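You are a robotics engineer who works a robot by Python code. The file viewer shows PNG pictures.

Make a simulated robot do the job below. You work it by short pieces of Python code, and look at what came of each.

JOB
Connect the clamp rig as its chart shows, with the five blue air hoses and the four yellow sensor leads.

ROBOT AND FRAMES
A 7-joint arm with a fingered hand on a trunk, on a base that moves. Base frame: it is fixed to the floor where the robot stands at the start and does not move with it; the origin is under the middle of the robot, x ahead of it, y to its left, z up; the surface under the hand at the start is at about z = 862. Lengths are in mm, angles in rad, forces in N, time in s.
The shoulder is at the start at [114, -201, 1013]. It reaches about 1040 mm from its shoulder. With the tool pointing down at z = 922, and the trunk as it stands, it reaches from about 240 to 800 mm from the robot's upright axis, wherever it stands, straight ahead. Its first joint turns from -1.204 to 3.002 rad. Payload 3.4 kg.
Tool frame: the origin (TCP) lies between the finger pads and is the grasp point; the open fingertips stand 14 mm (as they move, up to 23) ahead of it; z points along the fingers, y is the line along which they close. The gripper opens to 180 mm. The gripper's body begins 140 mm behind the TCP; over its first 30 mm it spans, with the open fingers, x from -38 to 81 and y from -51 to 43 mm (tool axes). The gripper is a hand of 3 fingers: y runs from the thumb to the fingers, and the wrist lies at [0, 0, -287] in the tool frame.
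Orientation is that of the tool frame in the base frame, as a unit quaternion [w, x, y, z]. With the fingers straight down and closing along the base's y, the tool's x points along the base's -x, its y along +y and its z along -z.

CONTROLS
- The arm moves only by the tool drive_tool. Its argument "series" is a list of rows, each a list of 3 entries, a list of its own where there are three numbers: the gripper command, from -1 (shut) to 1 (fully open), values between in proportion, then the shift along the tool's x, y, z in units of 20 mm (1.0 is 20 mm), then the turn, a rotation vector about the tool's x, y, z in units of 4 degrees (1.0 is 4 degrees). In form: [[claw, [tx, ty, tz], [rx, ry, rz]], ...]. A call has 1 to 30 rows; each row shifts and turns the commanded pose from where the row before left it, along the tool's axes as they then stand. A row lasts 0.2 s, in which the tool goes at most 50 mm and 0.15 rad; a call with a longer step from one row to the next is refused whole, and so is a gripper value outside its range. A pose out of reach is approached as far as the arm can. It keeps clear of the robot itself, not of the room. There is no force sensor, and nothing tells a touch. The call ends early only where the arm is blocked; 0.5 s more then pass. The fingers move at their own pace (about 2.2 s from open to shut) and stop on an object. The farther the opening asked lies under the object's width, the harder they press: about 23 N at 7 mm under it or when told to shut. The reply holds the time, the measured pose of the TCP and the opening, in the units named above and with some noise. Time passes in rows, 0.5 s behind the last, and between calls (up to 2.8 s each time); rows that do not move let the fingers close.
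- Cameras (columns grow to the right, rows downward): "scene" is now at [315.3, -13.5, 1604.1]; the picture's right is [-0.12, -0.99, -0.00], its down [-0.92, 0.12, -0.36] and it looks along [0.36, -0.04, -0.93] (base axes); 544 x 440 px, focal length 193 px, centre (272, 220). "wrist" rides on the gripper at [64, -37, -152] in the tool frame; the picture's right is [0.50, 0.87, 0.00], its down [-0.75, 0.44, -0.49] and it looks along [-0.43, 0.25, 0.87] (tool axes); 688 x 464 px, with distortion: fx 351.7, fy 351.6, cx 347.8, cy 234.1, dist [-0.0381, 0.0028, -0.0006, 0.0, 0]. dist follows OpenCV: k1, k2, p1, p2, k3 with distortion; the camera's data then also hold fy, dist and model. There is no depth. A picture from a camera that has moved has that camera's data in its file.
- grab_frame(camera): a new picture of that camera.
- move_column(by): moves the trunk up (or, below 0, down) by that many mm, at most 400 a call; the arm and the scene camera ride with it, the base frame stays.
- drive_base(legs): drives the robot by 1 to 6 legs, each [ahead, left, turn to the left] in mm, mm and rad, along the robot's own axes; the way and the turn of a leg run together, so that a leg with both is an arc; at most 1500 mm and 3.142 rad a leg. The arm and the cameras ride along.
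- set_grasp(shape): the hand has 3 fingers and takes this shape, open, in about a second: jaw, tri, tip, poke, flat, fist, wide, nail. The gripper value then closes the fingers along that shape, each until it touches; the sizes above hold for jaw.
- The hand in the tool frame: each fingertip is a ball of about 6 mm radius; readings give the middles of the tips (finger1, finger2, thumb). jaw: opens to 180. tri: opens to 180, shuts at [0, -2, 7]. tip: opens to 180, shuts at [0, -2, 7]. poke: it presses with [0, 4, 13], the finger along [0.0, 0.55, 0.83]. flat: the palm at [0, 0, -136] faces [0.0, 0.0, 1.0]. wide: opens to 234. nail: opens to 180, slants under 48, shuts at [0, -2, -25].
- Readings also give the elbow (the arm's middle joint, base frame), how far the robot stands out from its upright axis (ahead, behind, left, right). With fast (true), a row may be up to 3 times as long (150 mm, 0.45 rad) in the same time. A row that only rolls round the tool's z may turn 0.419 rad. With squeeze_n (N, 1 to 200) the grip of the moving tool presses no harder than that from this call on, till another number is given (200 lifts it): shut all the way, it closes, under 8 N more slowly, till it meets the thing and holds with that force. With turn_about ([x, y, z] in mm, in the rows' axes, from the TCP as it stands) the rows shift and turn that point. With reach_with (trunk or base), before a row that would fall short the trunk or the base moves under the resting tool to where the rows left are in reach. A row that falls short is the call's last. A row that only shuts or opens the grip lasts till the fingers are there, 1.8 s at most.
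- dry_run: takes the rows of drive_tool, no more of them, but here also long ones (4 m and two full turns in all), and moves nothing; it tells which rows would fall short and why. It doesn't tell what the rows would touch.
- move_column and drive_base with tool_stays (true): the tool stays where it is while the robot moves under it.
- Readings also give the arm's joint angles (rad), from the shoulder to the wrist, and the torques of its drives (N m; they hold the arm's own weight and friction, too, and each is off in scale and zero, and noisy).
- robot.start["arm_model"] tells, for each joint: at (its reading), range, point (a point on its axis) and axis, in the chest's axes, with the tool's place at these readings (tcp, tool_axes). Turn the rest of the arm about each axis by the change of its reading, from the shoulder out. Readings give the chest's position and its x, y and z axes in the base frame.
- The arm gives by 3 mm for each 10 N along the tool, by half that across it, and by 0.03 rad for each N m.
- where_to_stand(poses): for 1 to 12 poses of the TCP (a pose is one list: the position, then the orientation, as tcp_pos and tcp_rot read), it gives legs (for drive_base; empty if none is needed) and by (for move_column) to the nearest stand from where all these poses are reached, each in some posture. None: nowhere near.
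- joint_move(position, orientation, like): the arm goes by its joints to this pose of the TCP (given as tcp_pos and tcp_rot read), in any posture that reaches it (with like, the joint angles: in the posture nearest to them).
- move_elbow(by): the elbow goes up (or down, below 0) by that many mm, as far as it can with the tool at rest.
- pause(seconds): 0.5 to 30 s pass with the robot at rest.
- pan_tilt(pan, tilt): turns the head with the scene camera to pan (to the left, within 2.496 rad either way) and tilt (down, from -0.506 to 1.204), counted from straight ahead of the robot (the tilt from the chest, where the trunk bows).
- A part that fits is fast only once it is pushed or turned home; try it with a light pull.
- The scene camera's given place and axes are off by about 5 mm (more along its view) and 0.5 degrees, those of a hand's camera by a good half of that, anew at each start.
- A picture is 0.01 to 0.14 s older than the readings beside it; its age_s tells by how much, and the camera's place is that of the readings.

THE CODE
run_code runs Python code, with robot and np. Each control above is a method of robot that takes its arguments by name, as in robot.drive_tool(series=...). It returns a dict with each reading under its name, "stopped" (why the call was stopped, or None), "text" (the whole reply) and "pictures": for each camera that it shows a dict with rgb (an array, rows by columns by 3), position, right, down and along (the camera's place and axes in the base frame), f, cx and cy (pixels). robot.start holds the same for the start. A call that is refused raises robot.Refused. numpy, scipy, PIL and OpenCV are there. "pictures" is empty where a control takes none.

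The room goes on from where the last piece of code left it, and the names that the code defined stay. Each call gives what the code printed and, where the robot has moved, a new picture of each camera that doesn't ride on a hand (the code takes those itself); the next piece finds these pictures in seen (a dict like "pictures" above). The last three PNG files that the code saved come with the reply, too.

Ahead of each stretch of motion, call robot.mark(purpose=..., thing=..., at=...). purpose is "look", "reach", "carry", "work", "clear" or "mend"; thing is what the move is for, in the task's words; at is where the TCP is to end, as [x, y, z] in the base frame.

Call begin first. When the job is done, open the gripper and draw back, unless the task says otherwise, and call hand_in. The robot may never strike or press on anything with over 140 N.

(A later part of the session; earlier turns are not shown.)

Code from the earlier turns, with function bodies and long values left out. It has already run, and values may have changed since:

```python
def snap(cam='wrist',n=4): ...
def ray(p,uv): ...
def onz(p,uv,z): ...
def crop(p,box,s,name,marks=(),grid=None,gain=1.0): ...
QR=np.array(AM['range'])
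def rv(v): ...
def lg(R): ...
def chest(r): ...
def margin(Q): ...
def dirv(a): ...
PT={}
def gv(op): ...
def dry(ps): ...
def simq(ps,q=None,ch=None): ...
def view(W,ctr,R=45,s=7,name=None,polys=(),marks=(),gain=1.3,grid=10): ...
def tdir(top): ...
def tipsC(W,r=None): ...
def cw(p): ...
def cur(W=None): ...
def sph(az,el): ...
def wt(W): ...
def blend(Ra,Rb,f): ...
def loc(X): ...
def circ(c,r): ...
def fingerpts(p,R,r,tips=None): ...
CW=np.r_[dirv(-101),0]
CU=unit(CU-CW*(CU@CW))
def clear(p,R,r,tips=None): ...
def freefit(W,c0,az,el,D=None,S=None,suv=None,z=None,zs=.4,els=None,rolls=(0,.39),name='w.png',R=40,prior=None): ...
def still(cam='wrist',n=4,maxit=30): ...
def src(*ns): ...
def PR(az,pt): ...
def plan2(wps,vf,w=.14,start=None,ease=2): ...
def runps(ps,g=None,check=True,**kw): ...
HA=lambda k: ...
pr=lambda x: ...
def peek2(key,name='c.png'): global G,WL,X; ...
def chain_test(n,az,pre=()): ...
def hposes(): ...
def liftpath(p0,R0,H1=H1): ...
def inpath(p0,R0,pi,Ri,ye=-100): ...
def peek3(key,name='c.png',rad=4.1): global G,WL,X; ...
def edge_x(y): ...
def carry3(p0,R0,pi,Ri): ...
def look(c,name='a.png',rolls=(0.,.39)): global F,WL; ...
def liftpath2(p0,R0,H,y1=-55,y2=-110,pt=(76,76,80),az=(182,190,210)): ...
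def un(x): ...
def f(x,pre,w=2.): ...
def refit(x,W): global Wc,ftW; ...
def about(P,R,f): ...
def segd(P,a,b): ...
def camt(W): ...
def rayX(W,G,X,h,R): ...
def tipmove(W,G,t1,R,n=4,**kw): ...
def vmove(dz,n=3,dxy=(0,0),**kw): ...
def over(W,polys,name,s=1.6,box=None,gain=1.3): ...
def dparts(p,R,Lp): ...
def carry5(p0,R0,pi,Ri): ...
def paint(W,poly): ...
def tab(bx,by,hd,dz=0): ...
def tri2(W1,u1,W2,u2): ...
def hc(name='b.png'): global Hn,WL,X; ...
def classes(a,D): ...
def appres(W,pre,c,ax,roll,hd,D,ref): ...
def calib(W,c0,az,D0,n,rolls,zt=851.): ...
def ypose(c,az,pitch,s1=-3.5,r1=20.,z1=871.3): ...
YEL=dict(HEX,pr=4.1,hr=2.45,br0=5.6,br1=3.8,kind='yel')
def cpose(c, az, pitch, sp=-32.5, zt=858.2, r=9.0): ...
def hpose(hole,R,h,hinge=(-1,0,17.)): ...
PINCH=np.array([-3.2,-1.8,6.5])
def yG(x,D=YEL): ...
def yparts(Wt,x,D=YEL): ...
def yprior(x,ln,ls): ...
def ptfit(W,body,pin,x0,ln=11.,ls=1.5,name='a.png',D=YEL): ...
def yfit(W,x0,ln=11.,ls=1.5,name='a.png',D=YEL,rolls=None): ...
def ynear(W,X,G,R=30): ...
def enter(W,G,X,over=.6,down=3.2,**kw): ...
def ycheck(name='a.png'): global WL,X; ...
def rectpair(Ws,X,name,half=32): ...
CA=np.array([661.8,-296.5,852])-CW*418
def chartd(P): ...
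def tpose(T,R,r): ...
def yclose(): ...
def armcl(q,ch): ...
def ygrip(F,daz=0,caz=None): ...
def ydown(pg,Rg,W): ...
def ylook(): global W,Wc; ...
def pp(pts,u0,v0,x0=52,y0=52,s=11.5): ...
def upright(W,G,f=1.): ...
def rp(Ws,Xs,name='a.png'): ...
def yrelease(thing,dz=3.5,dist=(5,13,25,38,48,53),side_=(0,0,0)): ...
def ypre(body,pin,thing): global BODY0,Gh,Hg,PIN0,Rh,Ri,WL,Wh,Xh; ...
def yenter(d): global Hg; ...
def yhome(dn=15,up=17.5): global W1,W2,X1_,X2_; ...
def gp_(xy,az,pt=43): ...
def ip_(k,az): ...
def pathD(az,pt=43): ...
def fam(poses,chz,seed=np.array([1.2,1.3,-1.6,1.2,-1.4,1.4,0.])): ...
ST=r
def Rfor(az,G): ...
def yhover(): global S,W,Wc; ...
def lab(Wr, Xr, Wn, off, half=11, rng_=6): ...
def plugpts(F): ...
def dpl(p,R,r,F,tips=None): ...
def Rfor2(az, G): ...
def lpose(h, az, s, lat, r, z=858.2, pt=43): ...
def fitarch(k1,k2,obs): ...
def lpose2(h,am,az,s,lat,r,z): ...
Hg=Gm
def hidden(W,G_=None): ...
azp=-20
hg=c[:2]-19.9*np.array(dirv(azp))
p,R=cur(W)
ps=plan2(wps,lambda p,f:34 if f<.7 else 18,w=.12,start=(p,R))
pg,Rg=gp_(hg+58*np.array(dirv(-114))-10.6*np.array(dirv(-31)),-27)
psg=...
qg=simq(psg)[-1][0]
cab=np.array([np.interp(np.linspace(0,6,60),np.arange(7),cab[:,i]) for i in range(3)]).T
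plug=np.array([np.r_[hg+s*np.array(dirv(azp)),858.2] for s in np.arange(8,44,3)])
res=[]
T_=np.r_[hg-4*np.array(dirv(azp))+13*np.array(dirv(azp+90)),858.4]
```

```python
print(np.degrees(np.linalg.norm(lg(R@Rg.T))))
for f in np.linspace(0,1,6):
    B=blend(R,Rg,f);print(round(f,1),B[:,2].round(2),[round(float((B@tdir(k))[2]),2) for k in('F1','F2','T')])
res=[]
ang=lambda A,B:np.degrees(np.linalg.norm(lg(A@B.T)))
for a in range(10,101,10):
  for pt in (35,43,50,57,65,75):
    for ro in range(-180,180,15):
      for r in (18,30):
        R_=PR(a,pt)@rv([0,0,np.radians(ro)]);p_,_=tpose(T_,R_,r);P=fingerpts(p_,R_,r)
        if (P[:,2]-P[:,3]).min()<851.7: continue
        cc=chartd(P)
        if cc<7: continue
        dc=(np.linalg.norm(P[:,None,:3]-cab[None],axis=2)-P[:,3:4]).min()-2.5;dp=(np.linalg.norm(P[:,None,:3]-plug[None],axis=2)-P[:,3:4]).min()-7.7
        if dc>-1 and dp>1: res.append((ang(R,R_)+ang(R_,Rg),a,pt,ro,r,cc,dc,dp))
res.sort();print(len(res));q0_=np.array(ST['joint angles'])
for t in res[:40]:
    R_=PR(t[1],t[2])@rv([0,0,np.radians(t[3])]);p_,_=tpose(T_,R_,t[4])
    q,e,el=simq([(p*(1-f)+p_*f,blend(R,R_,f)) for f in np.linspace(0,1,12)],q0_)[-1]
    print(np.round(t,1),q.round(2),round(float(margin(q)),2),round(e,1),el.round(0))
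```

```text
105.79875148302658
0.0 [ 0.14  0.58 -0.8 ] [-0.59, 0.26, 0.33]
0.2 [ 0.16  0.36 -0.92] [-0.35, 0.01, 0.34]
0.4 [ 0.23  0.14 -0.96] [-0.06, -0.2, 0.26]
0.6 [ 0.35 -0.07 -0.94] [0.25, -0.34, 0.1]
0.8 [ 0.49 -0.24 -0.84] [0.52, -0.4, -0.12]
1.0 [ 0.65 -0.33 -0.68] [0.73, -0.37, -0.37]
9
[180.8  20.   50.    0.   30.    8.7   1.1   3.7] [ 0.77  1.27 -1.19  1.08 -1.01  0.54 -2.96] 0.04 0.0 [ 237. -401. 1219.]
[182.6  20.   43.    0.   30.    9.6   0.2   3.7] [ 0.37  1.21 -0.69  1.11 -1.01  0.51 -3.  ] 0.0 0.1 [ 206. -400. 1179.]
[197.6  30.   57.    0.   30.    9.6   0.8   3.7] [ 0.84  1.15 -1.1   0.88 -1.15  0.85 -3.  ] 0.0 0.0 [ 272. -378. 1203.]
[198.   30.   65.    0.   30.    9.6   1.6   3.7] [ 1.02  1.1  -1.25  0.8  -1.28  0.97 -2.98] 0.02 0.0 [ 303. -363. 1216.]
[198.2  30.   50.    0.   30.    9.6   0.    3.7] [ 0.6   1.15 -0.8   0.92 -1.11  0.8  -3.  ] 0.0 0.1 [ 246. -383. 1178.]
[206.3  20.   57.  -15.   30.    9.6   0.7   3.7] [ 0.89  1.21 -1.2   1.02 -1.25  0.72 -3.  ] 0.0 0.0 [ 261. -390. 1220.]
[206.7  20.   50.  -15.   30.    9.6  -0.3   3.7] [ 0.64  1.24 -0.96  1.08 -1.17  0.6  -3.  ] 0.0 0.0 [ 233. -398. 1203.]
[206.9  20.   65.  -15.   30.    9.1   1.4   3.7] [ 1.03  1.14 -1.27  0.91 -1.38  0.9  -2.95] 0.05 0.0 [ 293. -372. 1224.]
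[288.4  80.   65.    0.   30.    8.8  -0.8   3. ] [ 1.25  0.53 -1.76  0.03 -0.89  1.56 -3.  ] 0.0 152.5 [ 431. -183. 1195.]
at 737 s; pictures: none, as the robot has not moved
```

```python
for a,pt,r in ((20,58,26),(22,60,26),(22,63,26),(24,64,24),(22,60,30),(20,62,22)):
    Rk=PR(a,pt);pk,_=tpose(T_,Rk,r);P=fingerpts(pk,Rk,r)
    dc=(np.linalg.norm(P[:,None,:3]-cab[None],axis=2)-P[:,3:4]).min()-2.5;dp=[round(float((np.linalg.norm(P[i*36:i*36+36,None,:3]-plug[None],axis=2)-P[i*36:i*36+36,3:4]).min()-7.7),1) for i in range(3)]
    pe=pk+[-3,-8,32]
    wps=[([520,-335,992],blend(R,Rk,.3)),([630,-378,962],blend(R,Rk,.75)),(pe+[-16,-10,18],blend(R,Rk,.98)),(pe,Rk)]
    ps=plan2(wps,lambda p,f:34 if f<.7 else 18,w=.12,start=(p,R))
    Q=simq(ps+[(pk,Rk)])
    print(a,pt,r,[round(float(chartd(P[i*36:(i+1)*36])),1) for i in range(3)],round(chartd(P[108:]),1),round(dc,1),dp,len(ps),Q[-1][0].round(2),round(min(margin(q) for q,_,_ in Q),2),dry(ps+[(pk,Rk)])[:110])
```

```text
20 58 26 [24.4, 47.6, 5.8] 46.8 1.8 [12.9, 7.5, 3.7] 24 [ 0.87  1.21 -1.17  1.02 -1.28  0.74 -2.76] 0.24 every row is in reach
fingertips at the last pose, as now bent (base frame): [[763.0, -339.0, 875.0], [746.0, 
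22 60 26 [22.4, 46.8, 6.7] 43.5 1.8 [13.3, 6.5, 3.7] 24 [ 0.89  1.19 -1.15  0.97 -1.3   0.81 -2.79] 0.21 every row is in reach
fingertips at the last pose, as now bent (base frame): [[764.0, -337.0, 875.0], [748.0, 
22 63 26 [20.6, 46.8, 5.7] 37.6 1.9 [12.5, 6.5, 3.7] 24 [ 0.94  1.16 -1.18  0.94 -1.36  0.87 -2.76] 0.24 every row is in reach
fingertips at the last pose, as now bent (base frame): [[764.0, -337.0, 873.0], [748.0, 
24 64 24 [18.2, 43.1, 6.6] 36.1 1.9 [12.0, 2.9, 3.7] 24 [ 0.95  1.14 -1.17  0.91 -1.36  0.91 -2.8 ] 0.2 every row is in reach
fingertips at the last pose, as now bent (base frame): [[763.0, -334.0, 873.0], [747.0, 
22 60 30 [24.9, 52.6, 7.4] 41.0 1.8 [16.1, 11.6, 3.7] 24 [ 0.89  1.18 -1.15  0.95 -1.3   0.82 -2.81] 0.2 every row is in reach
fingertips at the last pose, as now bent (base frame): [[767.0, -339.0, 876.0], [750.0, 
20 62 22 [19.7, 41.7, 3.9] 39.5 2.0 [9.3, 2.2, 3.7] 24 [ 0.93  1.19 -1.2   0.99 -1.36  0.82 -2.7 ] 0.3 every row is in reach
fingertips at the last pose, as now bent (base frame): [[761.0, -335.0, 873.0], [744.0,
at 737 s; pictures: scene
```

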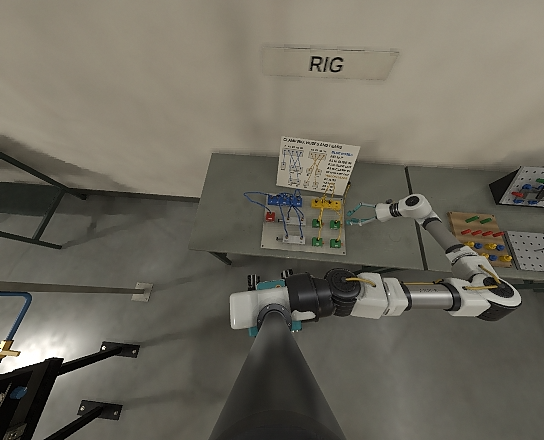

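```python
Rk=PR(23,58);rk=28;pk,_=tpose(T_,Rk,rk);pe=pk+[-3,-8,32]
W=snap('wrist',2);p,R=cur(W)
wps=[([520,-335,992],blend(R,Rk,.3)),([630,-378,962],blend(R,Rk,.75)),(pe+[-16,-10,18],blend(R,Rk,.98)),(pe,Rk)]
ps=plan2(wps,lambda p,f:34 if f<.7 else 18,w=.12,start=(p,R))
print([clear(a,Ra,rk).get('chart') for a,Ra in ps])
robot.mark(purpose='reach',thing='yellow sensor lead X4-S4, free plug',at=pe.tolist())
runps(ps,lambda f:gv(24+20*min(1,f*1.5)),squeeze_n=8)
still('wrist');W=snap('wrist',5);Wc=cw(W);S=snap('scene',8)
edge=np.array([[662,-296.5,852]])+np.linspace(0,1,20)[:,None]*[189,-36.5,0];fe=np.array([[662,-296.5,852]])+np.linspace(0,200,20)[:,None]*CU
over(Wc,[(edge,'red'),(fe,'red'),(cab[::4],'cyan'),([T_],'lime')],'a.png',s=2,gain=1.4)
crop(S,(315,140,425,250),9,None,gain=1.4,grid=5).save('s.png')
```

```text
[None, None, None, None, None, None, None, None, None, None, None, None, None, None, None, None, None, None, None, 34.8, 28.1, 21.5, 16.8, 14.4]
t 742.3 tcp [743.5, -353.5, 905.8] open 41.9 tips [[24.8, 13.1, 8.1], [-23.9, 13.8, 7.8], [-0.3, -29.0, 8.1]] 
  q [1.035, 1.272, -1.389, 1.042, -1.134, 0.74, -2.854] tq [16.49, 12.34, 8.97, -0.66, 0.81, 0.01, -0.11] elbow [254.5, -397.5, 1255.1] stop None
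  rows 23 err [-0.38  0.28  1.88] [ 0.01  0.03 -0.13]
Traceback (most recent call last):
  File "code504", line 10, in <module>
    over(Wc,[(edge,'red'),(fe,'red'),(cab[::4],'cyan'),([T_],'lime')],'a.png',s=2,gain=1.4)
    ~~~~^^^^^^^^^^^^^^^^^^^^^^^^^^^^^^^^^^^^^^^^^^^^^^^^^^^^^^^^^^^^^^^^^^^^^^^^^^^^^^^^^^^
  File "code310", line 5, in over
    for u_ in uv: d.ellipse([u_[0]-1.5,u_[1]-1.5,u_[0]+1.5,u_[1]+1.5],fill=col)
                             ~~^^^
IndexError: invalid index to scalar variable.
at 742 s; pictures: scene
```

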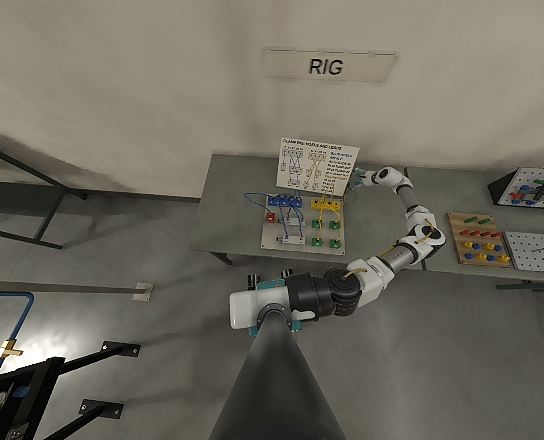

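```python
over(Wc,[(edge,'red'),(fe,'red'),(cab[::4],'cyan'),(circ(T_,1),'lime')],'a.png',s=2,gain=1.4)
crop(S,(315,140,425,250),9,None,gain=1.4,grid=5).save('s.png')
print(tipsC(W))
```

```text
[[ 770.02 -343.95  911.5 ]
 [ 746.86 -380.78  889.61]
 [ 727.34 -335.98  888.76]]
at 742 s; pictures: a.png, s.png
```

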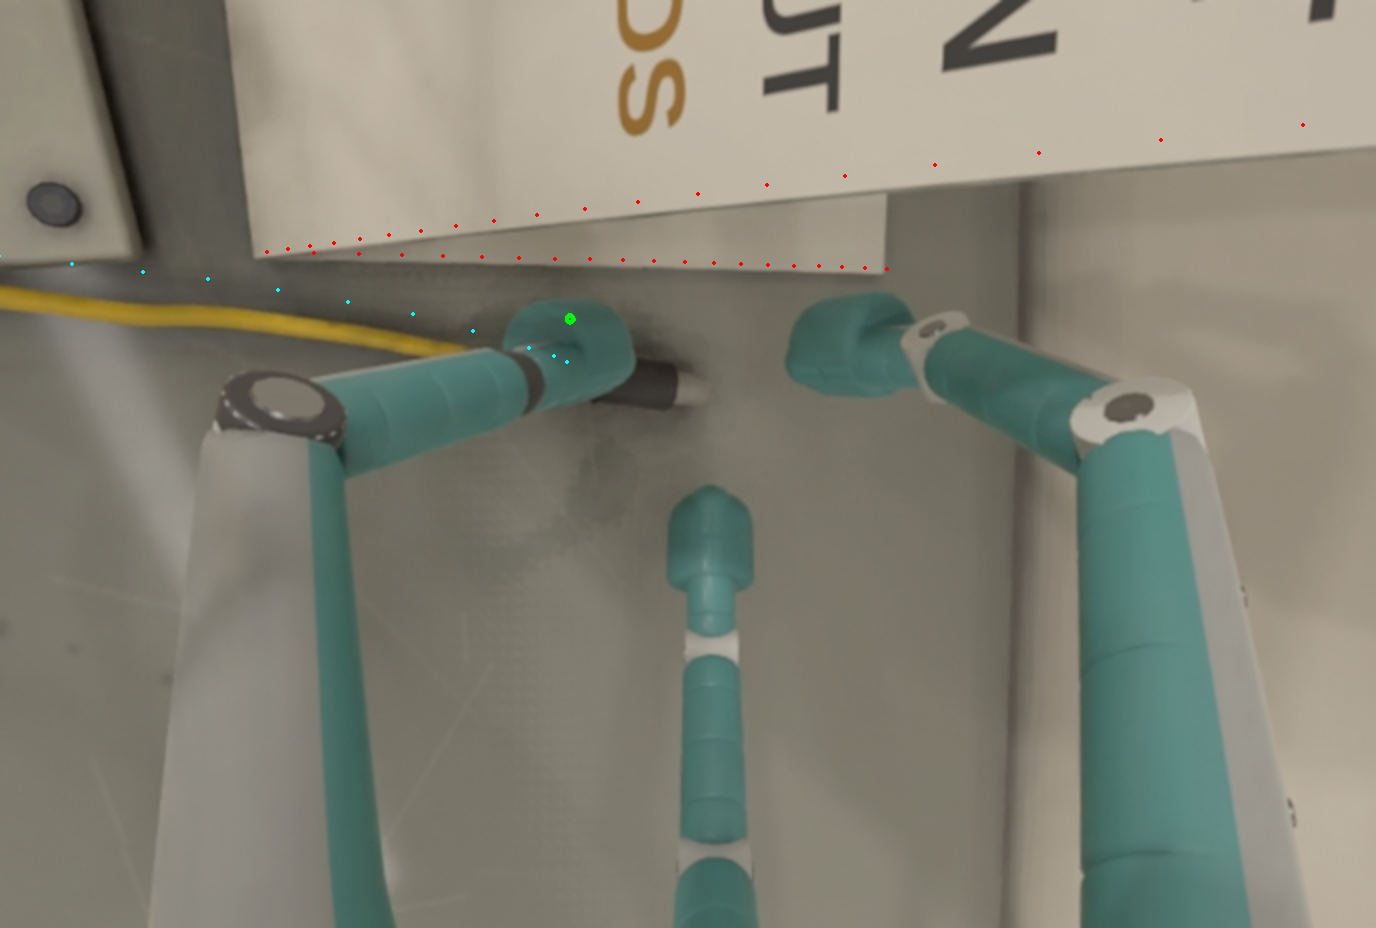

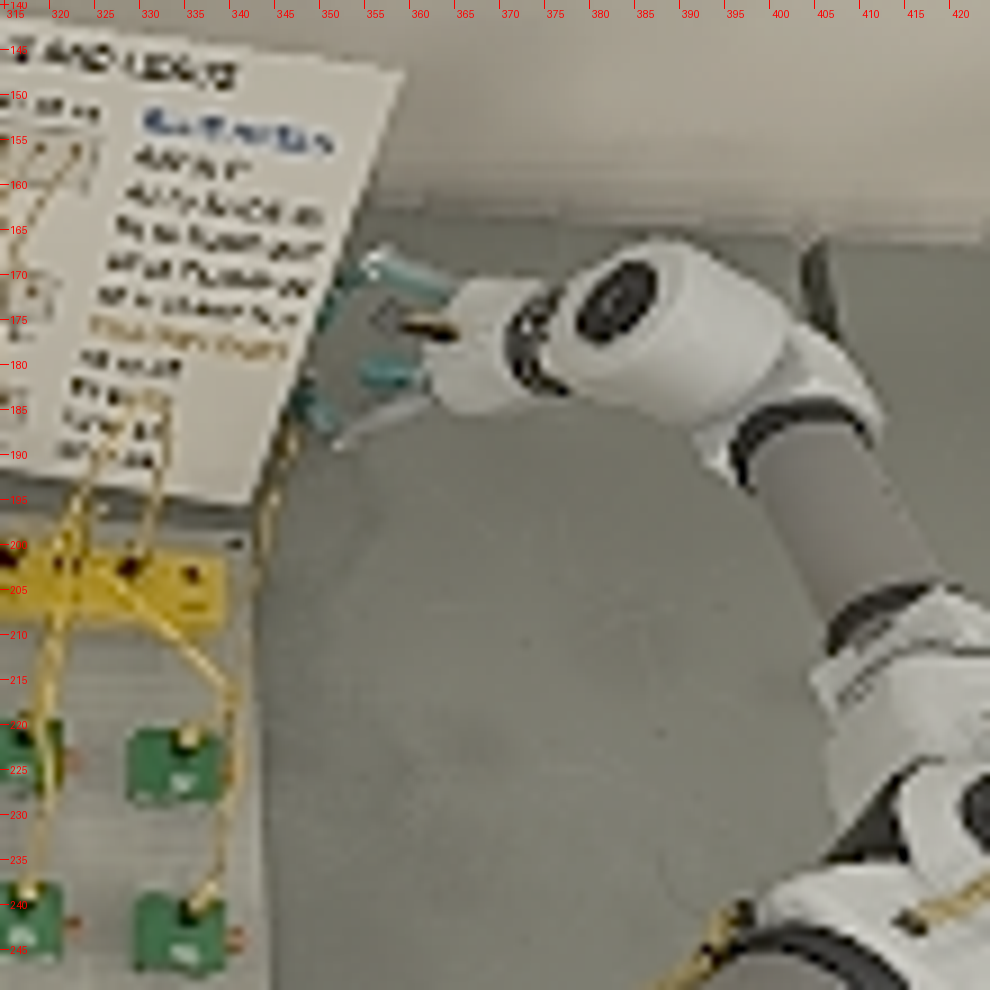

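```python
for uv,z in [((338,193.3),858.2),((352,195),858.2),((0,148),870),((75,157),858),((150,163),855),((210,173),856),((128,128.5),852),((442,136.5),852)]: print(uv,onz(Wc,uv,z).round(1))
f0=onz(Wc,(338,193.3),858.2)
F=freefit(W,f0-11.8*sph(-20,0),-20,0,D=YEL,z=858.2,els=1.0,name='b.png')
hg=F['c']-19.9*F['ax'];print(hg)
# chart's front edge from two picture points, on the modelled plane of the panel
nrm=np.cross(CW,CU)
for uv in [(128,128.5),(300,108.5),(442,95),(600,80),(686,73.5)]:
    o,d=ray(Wc,uv);X_=o+d*((CA-o)@nrm)/(d@nrm);print(uv,X_.round(1),round((X_-CA)@CW,1),round((X_-CA)@CU,1))
```

```text
(338, 193.3) [ 758.3 -353.4  858.2]
(352, 195) [ 767.5 -356.8  858.2]
(0, 148) [ 615.  -298.1  870. ]
(75, 157) [ 635.8 -306.   858. ]
(150, 163) [ 664.1 -314.9  855. ]
(210, 173) [ 689.8 -325.6  856. ]
(128, 128.5) [ 659.6 -297.4  852. ]
(442, 136.5) [ 849.8 -334.6  852. ]
  fit [744.29, -347.92, 858.2, -20.6, 0.03, 0.09, 0.0, 0.0] 0.0107
  fit [744.14, -348.34, 858.19, -19.56, 0.03, 0.67, 0.0, 0.0] 0.0102
[ 725.39 -341.68  858.19]
(128, 128.5) [ 659.3 -297.   847.4] 419.0 -5.1
(300, 108.5) [ 710.6 -307.6  948.6] 419.6 108.8
(442, 95) [ 730.2 -312.   987.4] 420.1 152.4
(600, 80) [ 743.7 -314.6 1014. ] 420.2 182.4
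(686, 73.5) [ 749.1 -315.9 1024.7] 420.3 194.5
at 742 s; pictures: b.png
```

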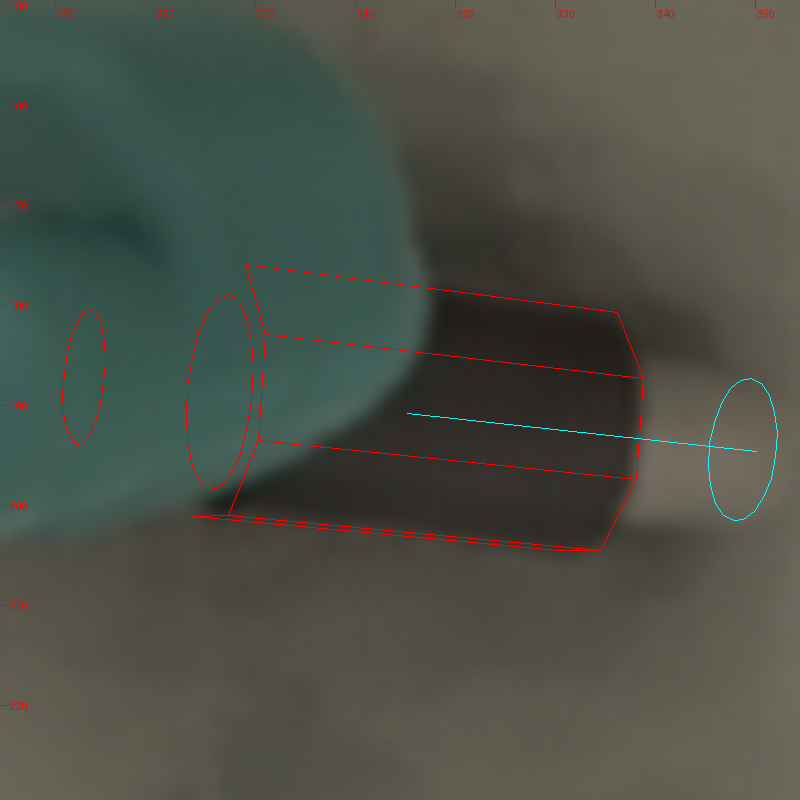

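```python
azp=-20
T0_=np.r_[hg[:2]-7*np.array(dirv(azp))+12.3*np.array(dirv(azp+90)),858.9]
h2=hg[:2]+59*np.array(dirv(-115));aze=-31;azh=-27
pgE,RgE=gp_(h2-10.6*np.array(dirv(aze)),azh);pgE=pgE+[0,0,1.6]
TE=pgE+RgE@(tdir('T')*13.5+[0,0,7.2]);print(T0_,TE)
p,R=cur(W);Tn=tipsC(W)[2];print(Tn,p+R@(tdir('T')*28+[0,0,7.2]))
pk,_=tpose(T0_,Rk,28)
ps=[(p,R)]+[(np.r_[(p+(pk-p)*a)[:2],(p+(pk-p)*b)[2]],blend(R,Rk,a)) for a,b in((.3,.12),(.7,.38),(.95,.66),(1,.88),(1,1))];gs=[gv(44)]*5
n=14;w=np.cumsum(np.sin(np.pi*(np.arange(n)+.5)/n)**.7);w/=w[-1]
for f in w:
    fr=np.clip((f-.08)/.92,0,1);fo=np.clip((f-.35)/.65,0,1);r=28+(13.5-28)*fo
    R_=PR(23+(azh-23)*fr,58+(43-58)*fr);ps.append(tpose(T0_+(TE-T0_)*f,R_,r));gs.append(gv(2*r-12))
ch=chest(ST)
for (a,Ra),g,(q,e,el) in zip(ps[1:],gs,simq(ps)[1:]):
    r=((g+1)*90+12)/2;print(a.round(0),clear(a,Ra,r),q[4:].round(2),round(float(margin(q)),2))
print(dry(ps))
```

```text
[ 723.01 -327.73  858.9 ] [ 695.44 -378.64  858.12]
[ 727.34 -335.98  888.76] [ 727.41 -335.81  890.7 ]
[ 743. -353.  900.] {'chart': 13.3} [-1.17  0.76 -2.86] 0.14
[ 741. -349.  892.] {'table': 21.3, 'chart': 10.9} [-1.19  0.76 -2.86] 0.14
[ 740. -347.  883.] {'table': 12.4, 'chart': 9.6} [-1.2   0.75 -2.86] 0.14
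[ 740. -347.  876.] {'table': 5.4, 'chart': 9.7} [-1.22  0.75 -2.87] 0.13
[ 740. -347.  872.] {'table': 1.6, 'chart': 10.0} [-1.23  0.76 -2.87] 0.13
[ 739. -348.  872.] {'table': 1.6, 'chart': 11.1} [-1.25  0.77 -2.87] 0.13
[ 738. -350.  872.] {'table': 1.5, 'chart': 13.5} [-1.27  0.78 -2.87] 0.13
[ 735. -355.  872.] {'table': 1.5, 'chart': 15.1} [-1.29  0.74 -2.8 ] 0.2
[ 731. -360.  873.] {'table': 1.4, 'chart': 16.6} [-1.32  0.67 -2.69] 0.31
[ 726. -366.  873.] {'table': 1.4, 'chart': 18.2} [-1.38  0.59 -2.54] 0.46
[ 721. -371.  872.] {'table': 1.3, 'chart': 19.8} [-1.48  0.52 -2.34] 0.66
[ 714. -375.  872.] {'table': 1.2, 'chart': 21.2} [-1.65  0.47 -2.07] 0.93
[ 708. -378.  871.] {'table': 1.1, 'chart': 22.2} [-1.89  0.46 -1.75] 0.97
[ 703. -381.  870.] {'table': 1.1, 'chart': 22.9} [-2.13  0.5  -1.44] 0.73
[ 699. -383.  870.] {'table': 1.0, 'chart': 23.2} [-2.33  0.57 -1.19] 0.53
[ 695. -386.  869.] {'table': 0.9, 'chart': 23.0} [-2.47  0.65 -1.01] 0.39
[ 692. -387.  869.] {'table': 0.9, 'chart': 22.5} [-2.56  0.72 -0.89] 0.3
[ 690. -388.  868.] {'table': 0.8, 'chart': 21.9} [-2.61  0.77 -0.81] 0.25
[ 690. -389.  868.] {'table': 0.8, 'chart': 21.6} [-2.64  0.79 -0.78] 0.23
every row is in reach
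fingertips at the last pose, as now bent (base frame): [[712.0, -399.0, 883.0], [675.0, -407.0, 853.0], [697.0, -363.0, 852.0]]
at 742 s; pictures: scene
```

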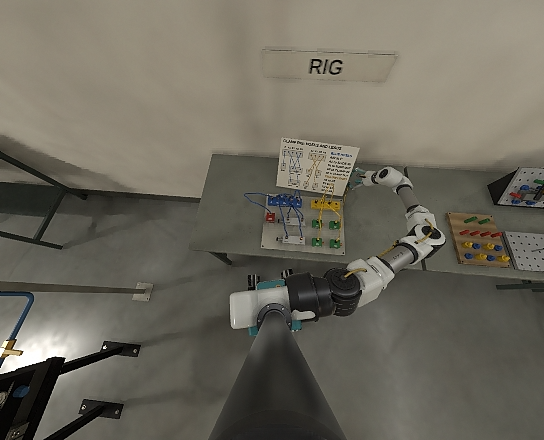

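```python
T0_[2]=860.8;TE2=TE+[0,0,1.4]
pk,_=tpose(T0_,Rk,28)
ps=[(p,R)]+[(np.r_[(p+(pk-p)*a)[:2],(p+(pk-p)*b)[2]],blend(R,Rk,a)) for a,b in((.3,.12),(.7,.38),(.95,.66),(1,.88),(1,1))];gs=[gv(44)]*5
for f in w:
    fr=np.clip((f-.08)/.92,0,1);fo=np.clip((f-.35)/.65,0,1);r=28+(13.5-28)*fo
    R_=PR(23+(azh-23)*fr,58+(43-58)*fr);ps.append(tpose(T0_+(TE2-T0_)*f,R_,r));gs.append(gv(2*r-12))
robot.mark(purpose='reach',thing='yellow sensor lead X4-S4, free plug (drawn clear of the chart)',at=ps[-1][0].tolist())
runps(ps,gs,squeeze_n=12)
still('wrist');W=snap('wrist',5);Wc=cw(W);S=snap('scene',8);print(tipsC(W).round(1))
over(Wc,[(edge,'red'),(fe,'red'),(circ(np.r_[h2,858.2],1),'lime')],'a.png',s=2,gain=1.4)
crop(W,(290,130,440,260),6,None,gain=1.5,grid=10).save('b.png')
crop(S,(315,140,425,250),9,None,gain=1.4,grid=5).save('s.png')
```

```text
t 746.6 tcp [689.0, -386.2, 871.0] open 14.5 tips [[11.5, 7.3, 6.4], [-12.2, 6.6, 7.4], [0.2, -14.3, 7.3]] 
  q [1.019, 1.37, -1.464, 1.62, -2.639, 0.775, -0.658] tq [14.12, 10.52, 9.41, -0.36, 0.0, 0.19, -0.18] elbow [228.4, -408.0, 1271.5] stop None
  rows 19 err [-0.54  2.56  1.63] [0.1  0.08 0.15]
[[ 701.1 -394.2  876.4]
 [ 683.9 -398.   860.5]
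 [ 695.  -376.5  860.8]]
at 747 s; pictures: scene, a.png, b.png, s.png
```

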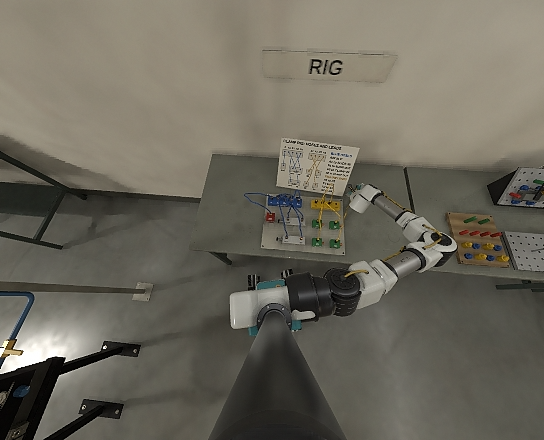

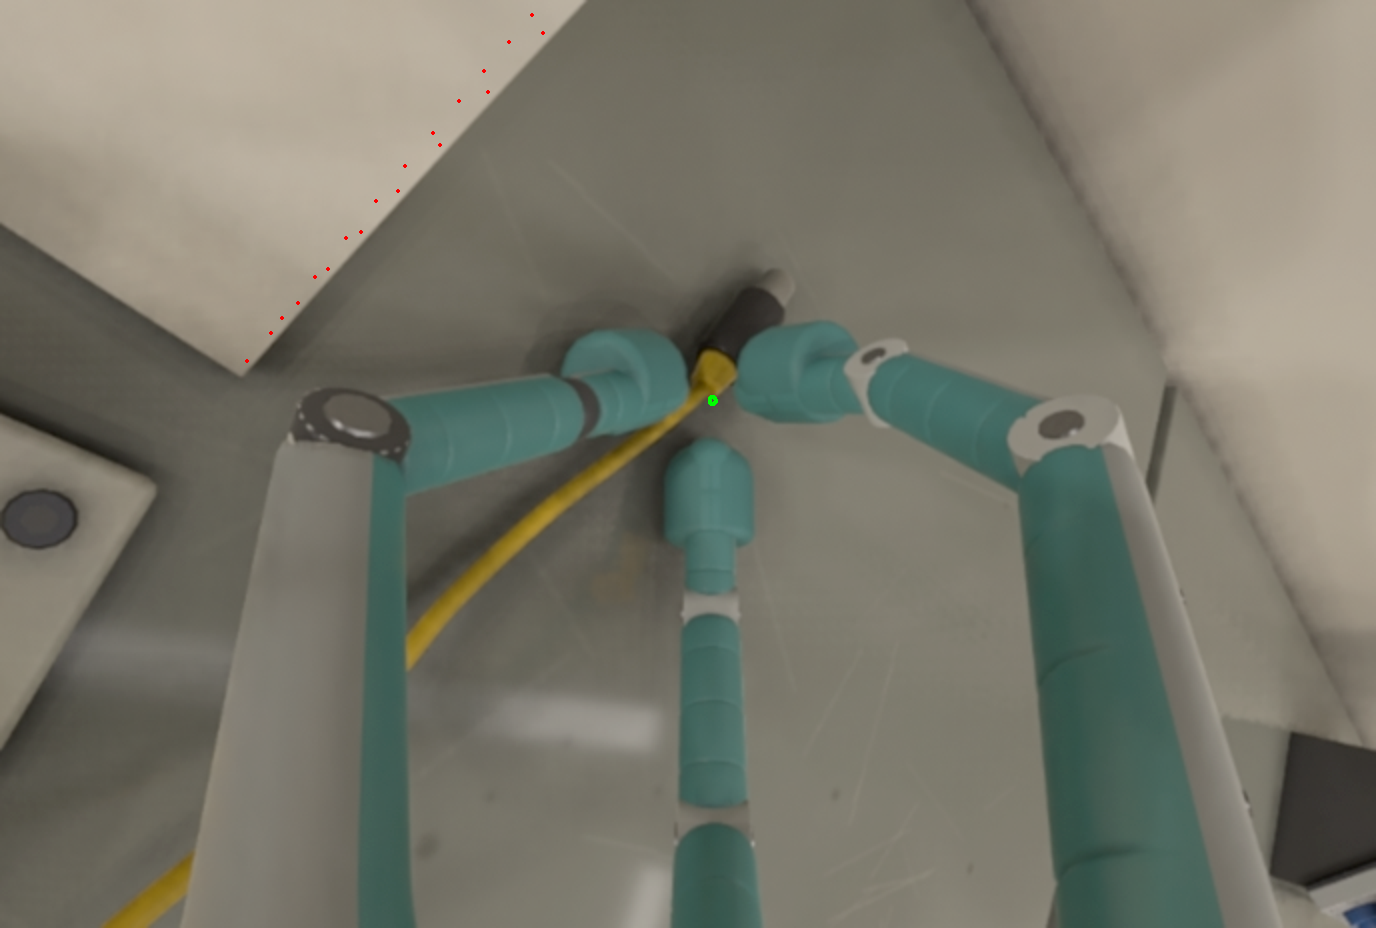

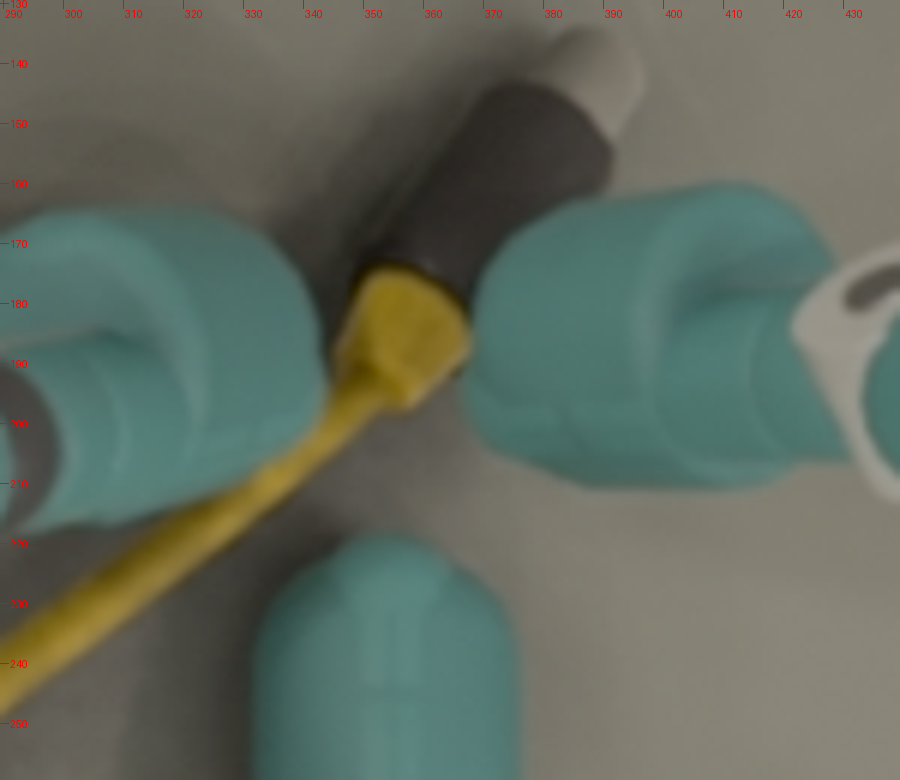

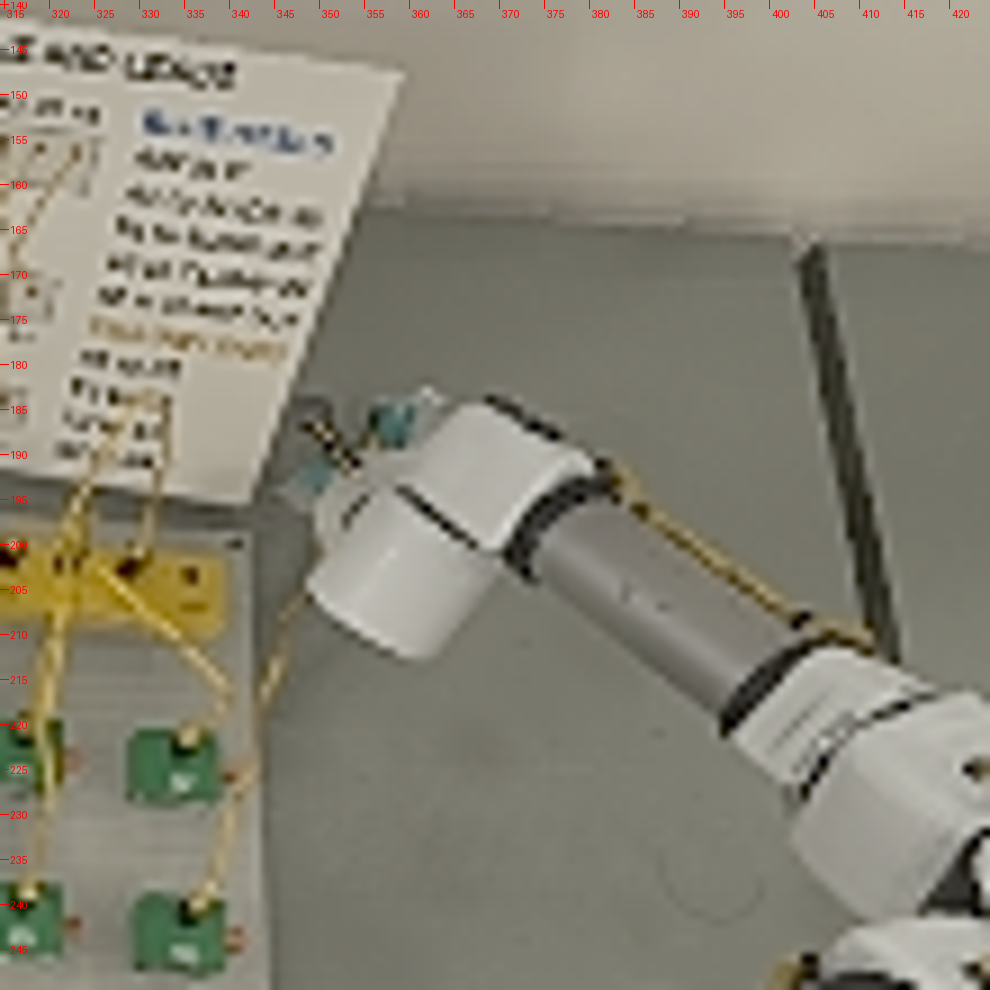

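```python
h0=onz(Wc,(353.5,192),858.2);f0=onz(Wc,(381,152),858.2);a0=np.degrees(np.arctan2(*(f0-h0)[[1,0]]));print(h0,f0,a0)
F=freefit(W,h0+19.9*sph(a0,0),a0,0,D=YEL,z=858.2,els=1.0,name='b.png')
for uv in [(340,205.5),(320,219),(290,240),(250,275),(206,326)]: print(uv,onz(Wc,uv,856).round(1))
pg,Rg=ygrip(F,0,-30);p,R=cur(W);print(p,pg,np.degrees(lg(Rg@R.T)),clear(pg,Rg,9))
```

```text
[ 703.55 -392.    858.2 ] [ 733.43 -401.44  858.2 ] -17.532083067053012
  fit [721.37, -397.13, 858.25, -18.19, 0.24, -0.03, -0.15, -0.17] 0.0372
  fit [721.37, -397.12, 858.25, -18.15, 0.21, 0.72, -0.15, -0.17] 0.0372
(340, 205.5) [ 693.9 -388.1  856. ]
(320, 219) [ 682.4 -379.2  856. ]
(290, 240) [ 666.4 -367.3  856. ]
(250, 275) [ 645.  -354.7  856. ]
(206, 326) [ 619.8 -344.5  856. ]
[ 688.91 -386.95  870.91] [ 691.33 -384.98  866.37] [-0.07 -0.17  8.86] {'table': 0.9, 'chart': 29.5}
at 747 s; pictures: b.png
```

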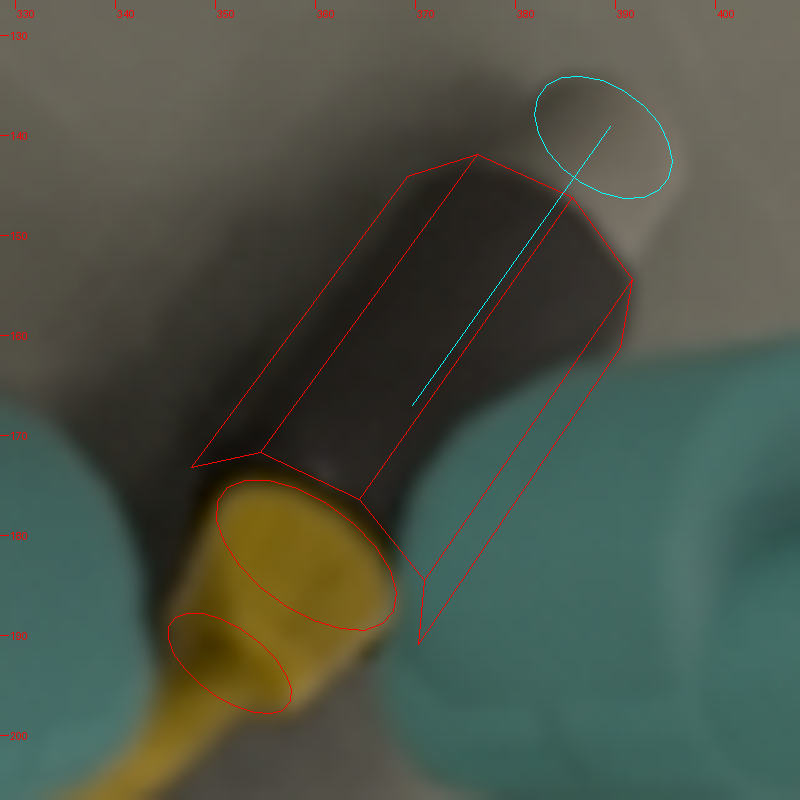

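```python
pg,Rg=ygrip(F,-7,-31);print(pg-p)
robot.mark(purpose='reach',thing='yellow sensor lead X4-S4, free plug',at=pg.tolist())
e=pg+[0,0,1.2]
runps([(p,R),(p*.5+e*.5,blend(R,Rg,.5)),(e,Rg),(e,Rg)],gv(15),squeeze_n=12);W=still('wrist');print(tipsC(W).round(1))
crop(W,(290,130,440,260),6,None,gain=1.5,grid=10).save('b.png')
```

```text
[ 2.61  2.36 -4.55]
t 747.6 tcp [691.1, -385.3, 867.6] open 14.5 tips [[11.5, 7.3, 6.4], [-12.2, 6.6, 7.4], [1.0, -13.1, 7.4]] 
  q [1.018, 1.367, -1.468, 1.6, -2.63, 0.74, -0.684] tq [13.06, 10.55, 8.9, -0.16, 0.11, -0.03, -0.17] elbow [230.1, -408.3, 1272.0] stop None
  rows 3 err [-0.42 -0.71  0.03] [ 0.21  0.17 -0.02]
[[ 706.5 -393.5  872.5]
 [ 689.5 -397.9  856.6]
 [ 700.6 -377.   857.8]]
at 748 s; pictures: scene, b.png
```

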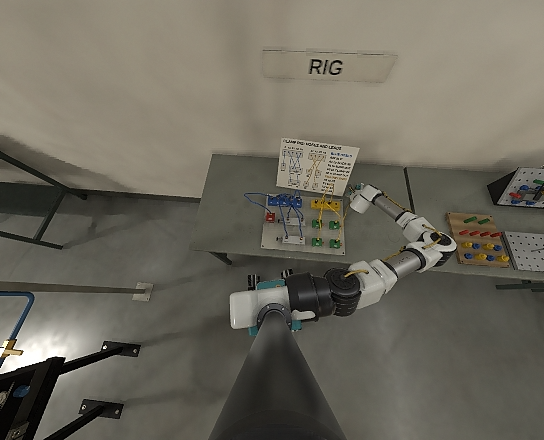

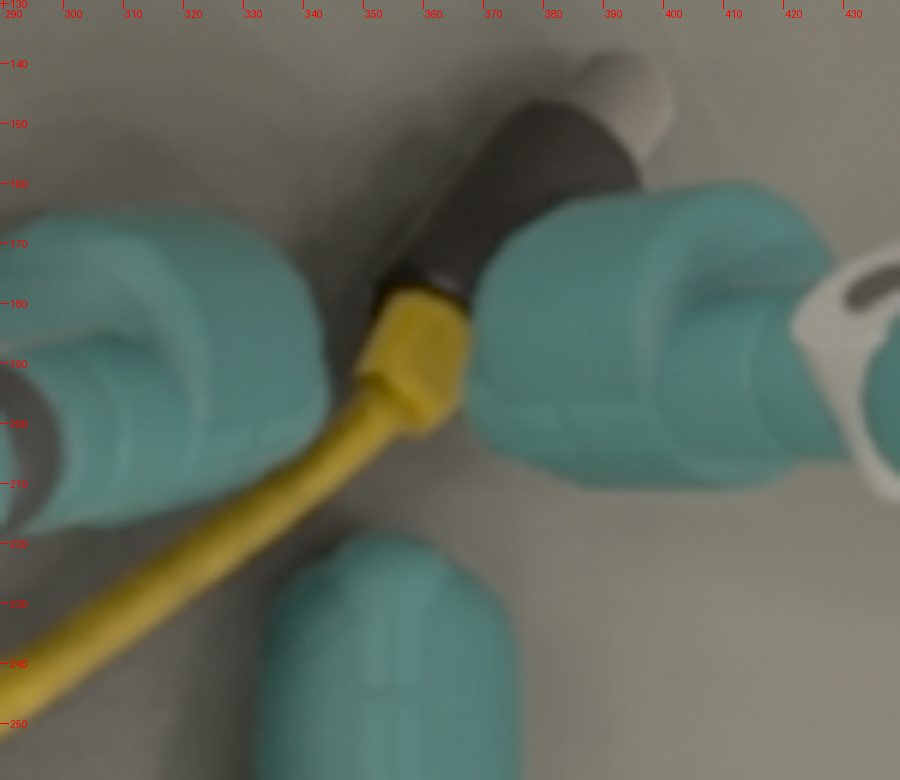

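```python
key='X4';hole=loc(PT[key]);GRIP=gv(3.5)
yclose()
robot.mark(purpose='carry',thing='yellow sensor lead X4-S4, plug to X4',at=(hole+[0,-6,79]).tolist())
vmove(16,3);ylook()
```

```text
t 748.7 tcp [692.8, -385.4, 863.7] open 9.1 tips [[2.7, 2.2, 5.4], [-5.3, 3.0, 6.2], [-0.2, -7.9, 6.9]] 
  q [1.012, 1.361, -1.468, 1.597, -2.635, 0.737, -0.679] tq [13.09, 10.84, 9.04, -0.26, 0.03, 0.16, -0.08] elbow [229.7, -407.9, 1273.0] stop None
t 749.9 tcp [691.3, -385.5, 879.9] open 4.7 tips [[3.6, 1.9, 6.5], [-6.7, 2.9, 6.8], [-0.2, -7.9, 6.9]] 
  q [1.03, 1.386, -1.456, 1.621, -2.606, 0.752, -0.712] tq [14.1, 11.14, 9.32, -0.03, 0.08, 0.12, -0.17] elbow [222.5, -411.0, 1277.0] stop None
[[ 699.4 -389.4  877.9]
 [ 691.8 -392.5  871.5]
 [ 697.4 -381.2  871.7]]
at 750 s; pictures: scene, a.png
```

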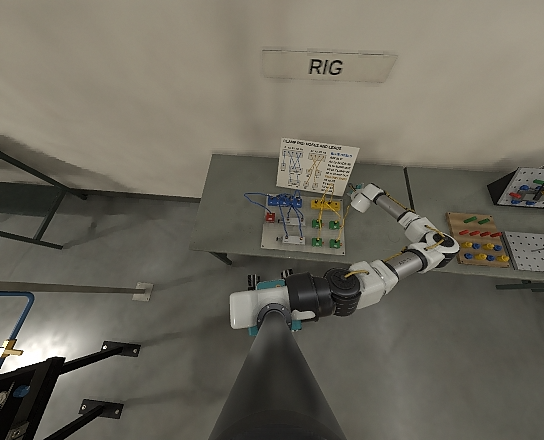

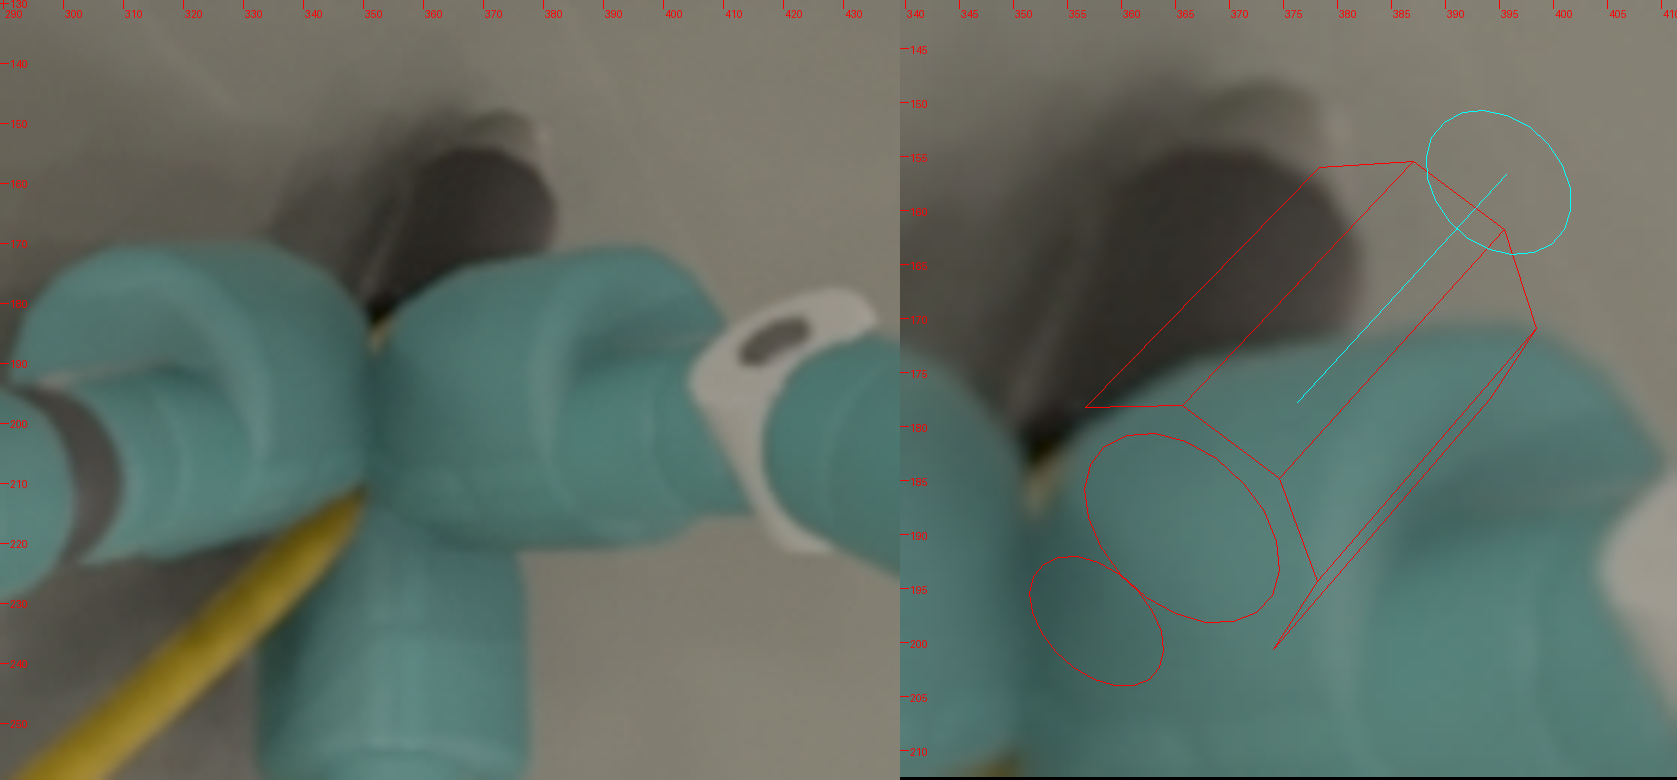

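```python
W=snap('wrist',6)
view(wt(W),(376,177),36,11.5,'a.png',gain=1.8,grid=5)
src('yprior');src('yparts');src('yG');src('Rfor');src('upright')
print(Hg['x'],ST['opening'] if 'opening' in ST else [k for k in ST])
```

```text
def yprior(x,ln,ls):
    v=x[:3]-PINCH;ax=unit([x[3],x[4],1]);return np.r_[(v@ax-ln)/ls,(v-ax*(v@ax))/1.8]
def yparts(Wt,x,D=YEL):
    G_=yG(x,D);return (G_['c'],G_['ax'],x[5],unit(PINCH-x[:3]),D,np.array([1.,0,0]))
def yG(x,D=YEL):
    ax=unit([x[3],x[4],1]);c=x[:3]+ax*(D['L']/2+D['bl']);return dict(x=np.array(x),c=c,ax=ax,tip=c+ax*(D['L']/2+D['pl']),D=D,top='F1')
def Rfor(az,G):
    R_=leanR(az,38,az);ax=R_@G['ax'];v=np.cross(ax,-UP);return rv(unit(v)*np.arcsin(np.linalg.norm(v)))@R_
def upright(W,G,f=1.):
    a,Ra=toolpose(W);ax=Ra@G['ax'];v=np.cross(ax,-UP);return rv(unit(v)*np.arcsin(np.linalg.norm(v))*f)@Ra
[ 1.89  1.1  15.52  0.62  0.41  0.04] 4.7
at 750 s; pictures: a.png
```

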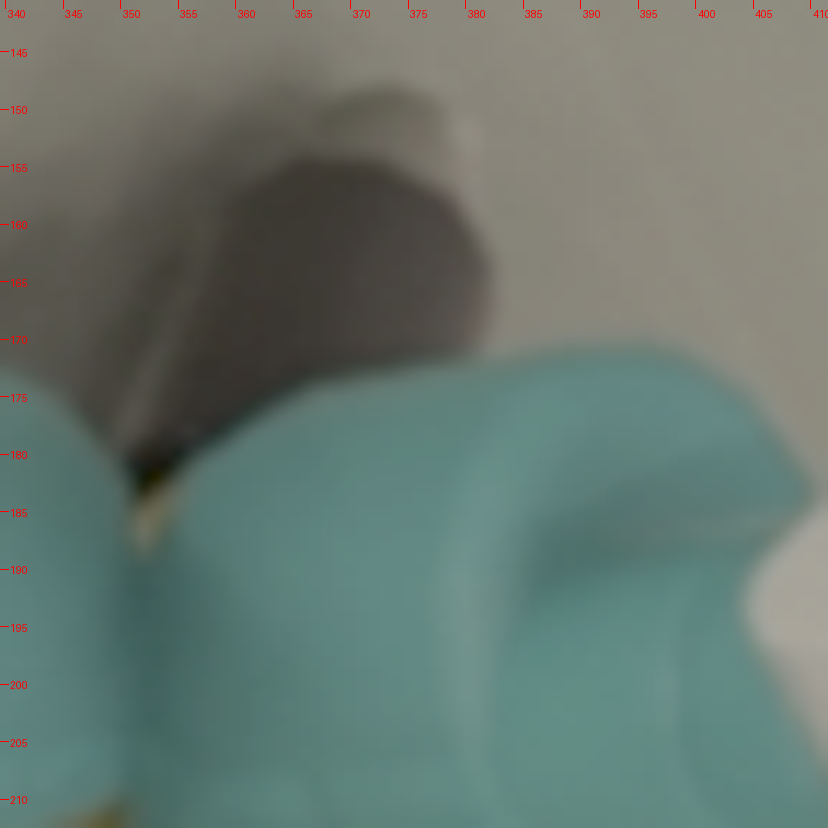

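```python
body=[(120,425),(150,345),(185,262),(215,200),(260,178),(300,158),(370,158),(450,192),(480,235),(495,280),(480,350)]
pin=[(310,128),(345,95),(390,80),(435,92),(468,120),(478,160)]
Ht=ptfit(W,np.array(pp(body,340,145,6,52)),np.array(pp(pin,340,145,6,52)),np.array([1.5,0,15,.4,.1,0]),name='b.png');print(Ht['x'],Ht['tip'],PINCH)
```

```text
fit [ 0.83  0.69 15.61  0.43  0.09  0.42] 3.75 axis [0.4  0.08 0.91] base axis [ 0.89 -0.29 -0.34] tip [ 742.17 -404.05  854.51]
[ 0.83  0.69 15.61  0.43  0.09  0.42] [18.02  4.36 55.23] [-3.2 -1.8  6.5]
at 750 s; pictures: b.png
```

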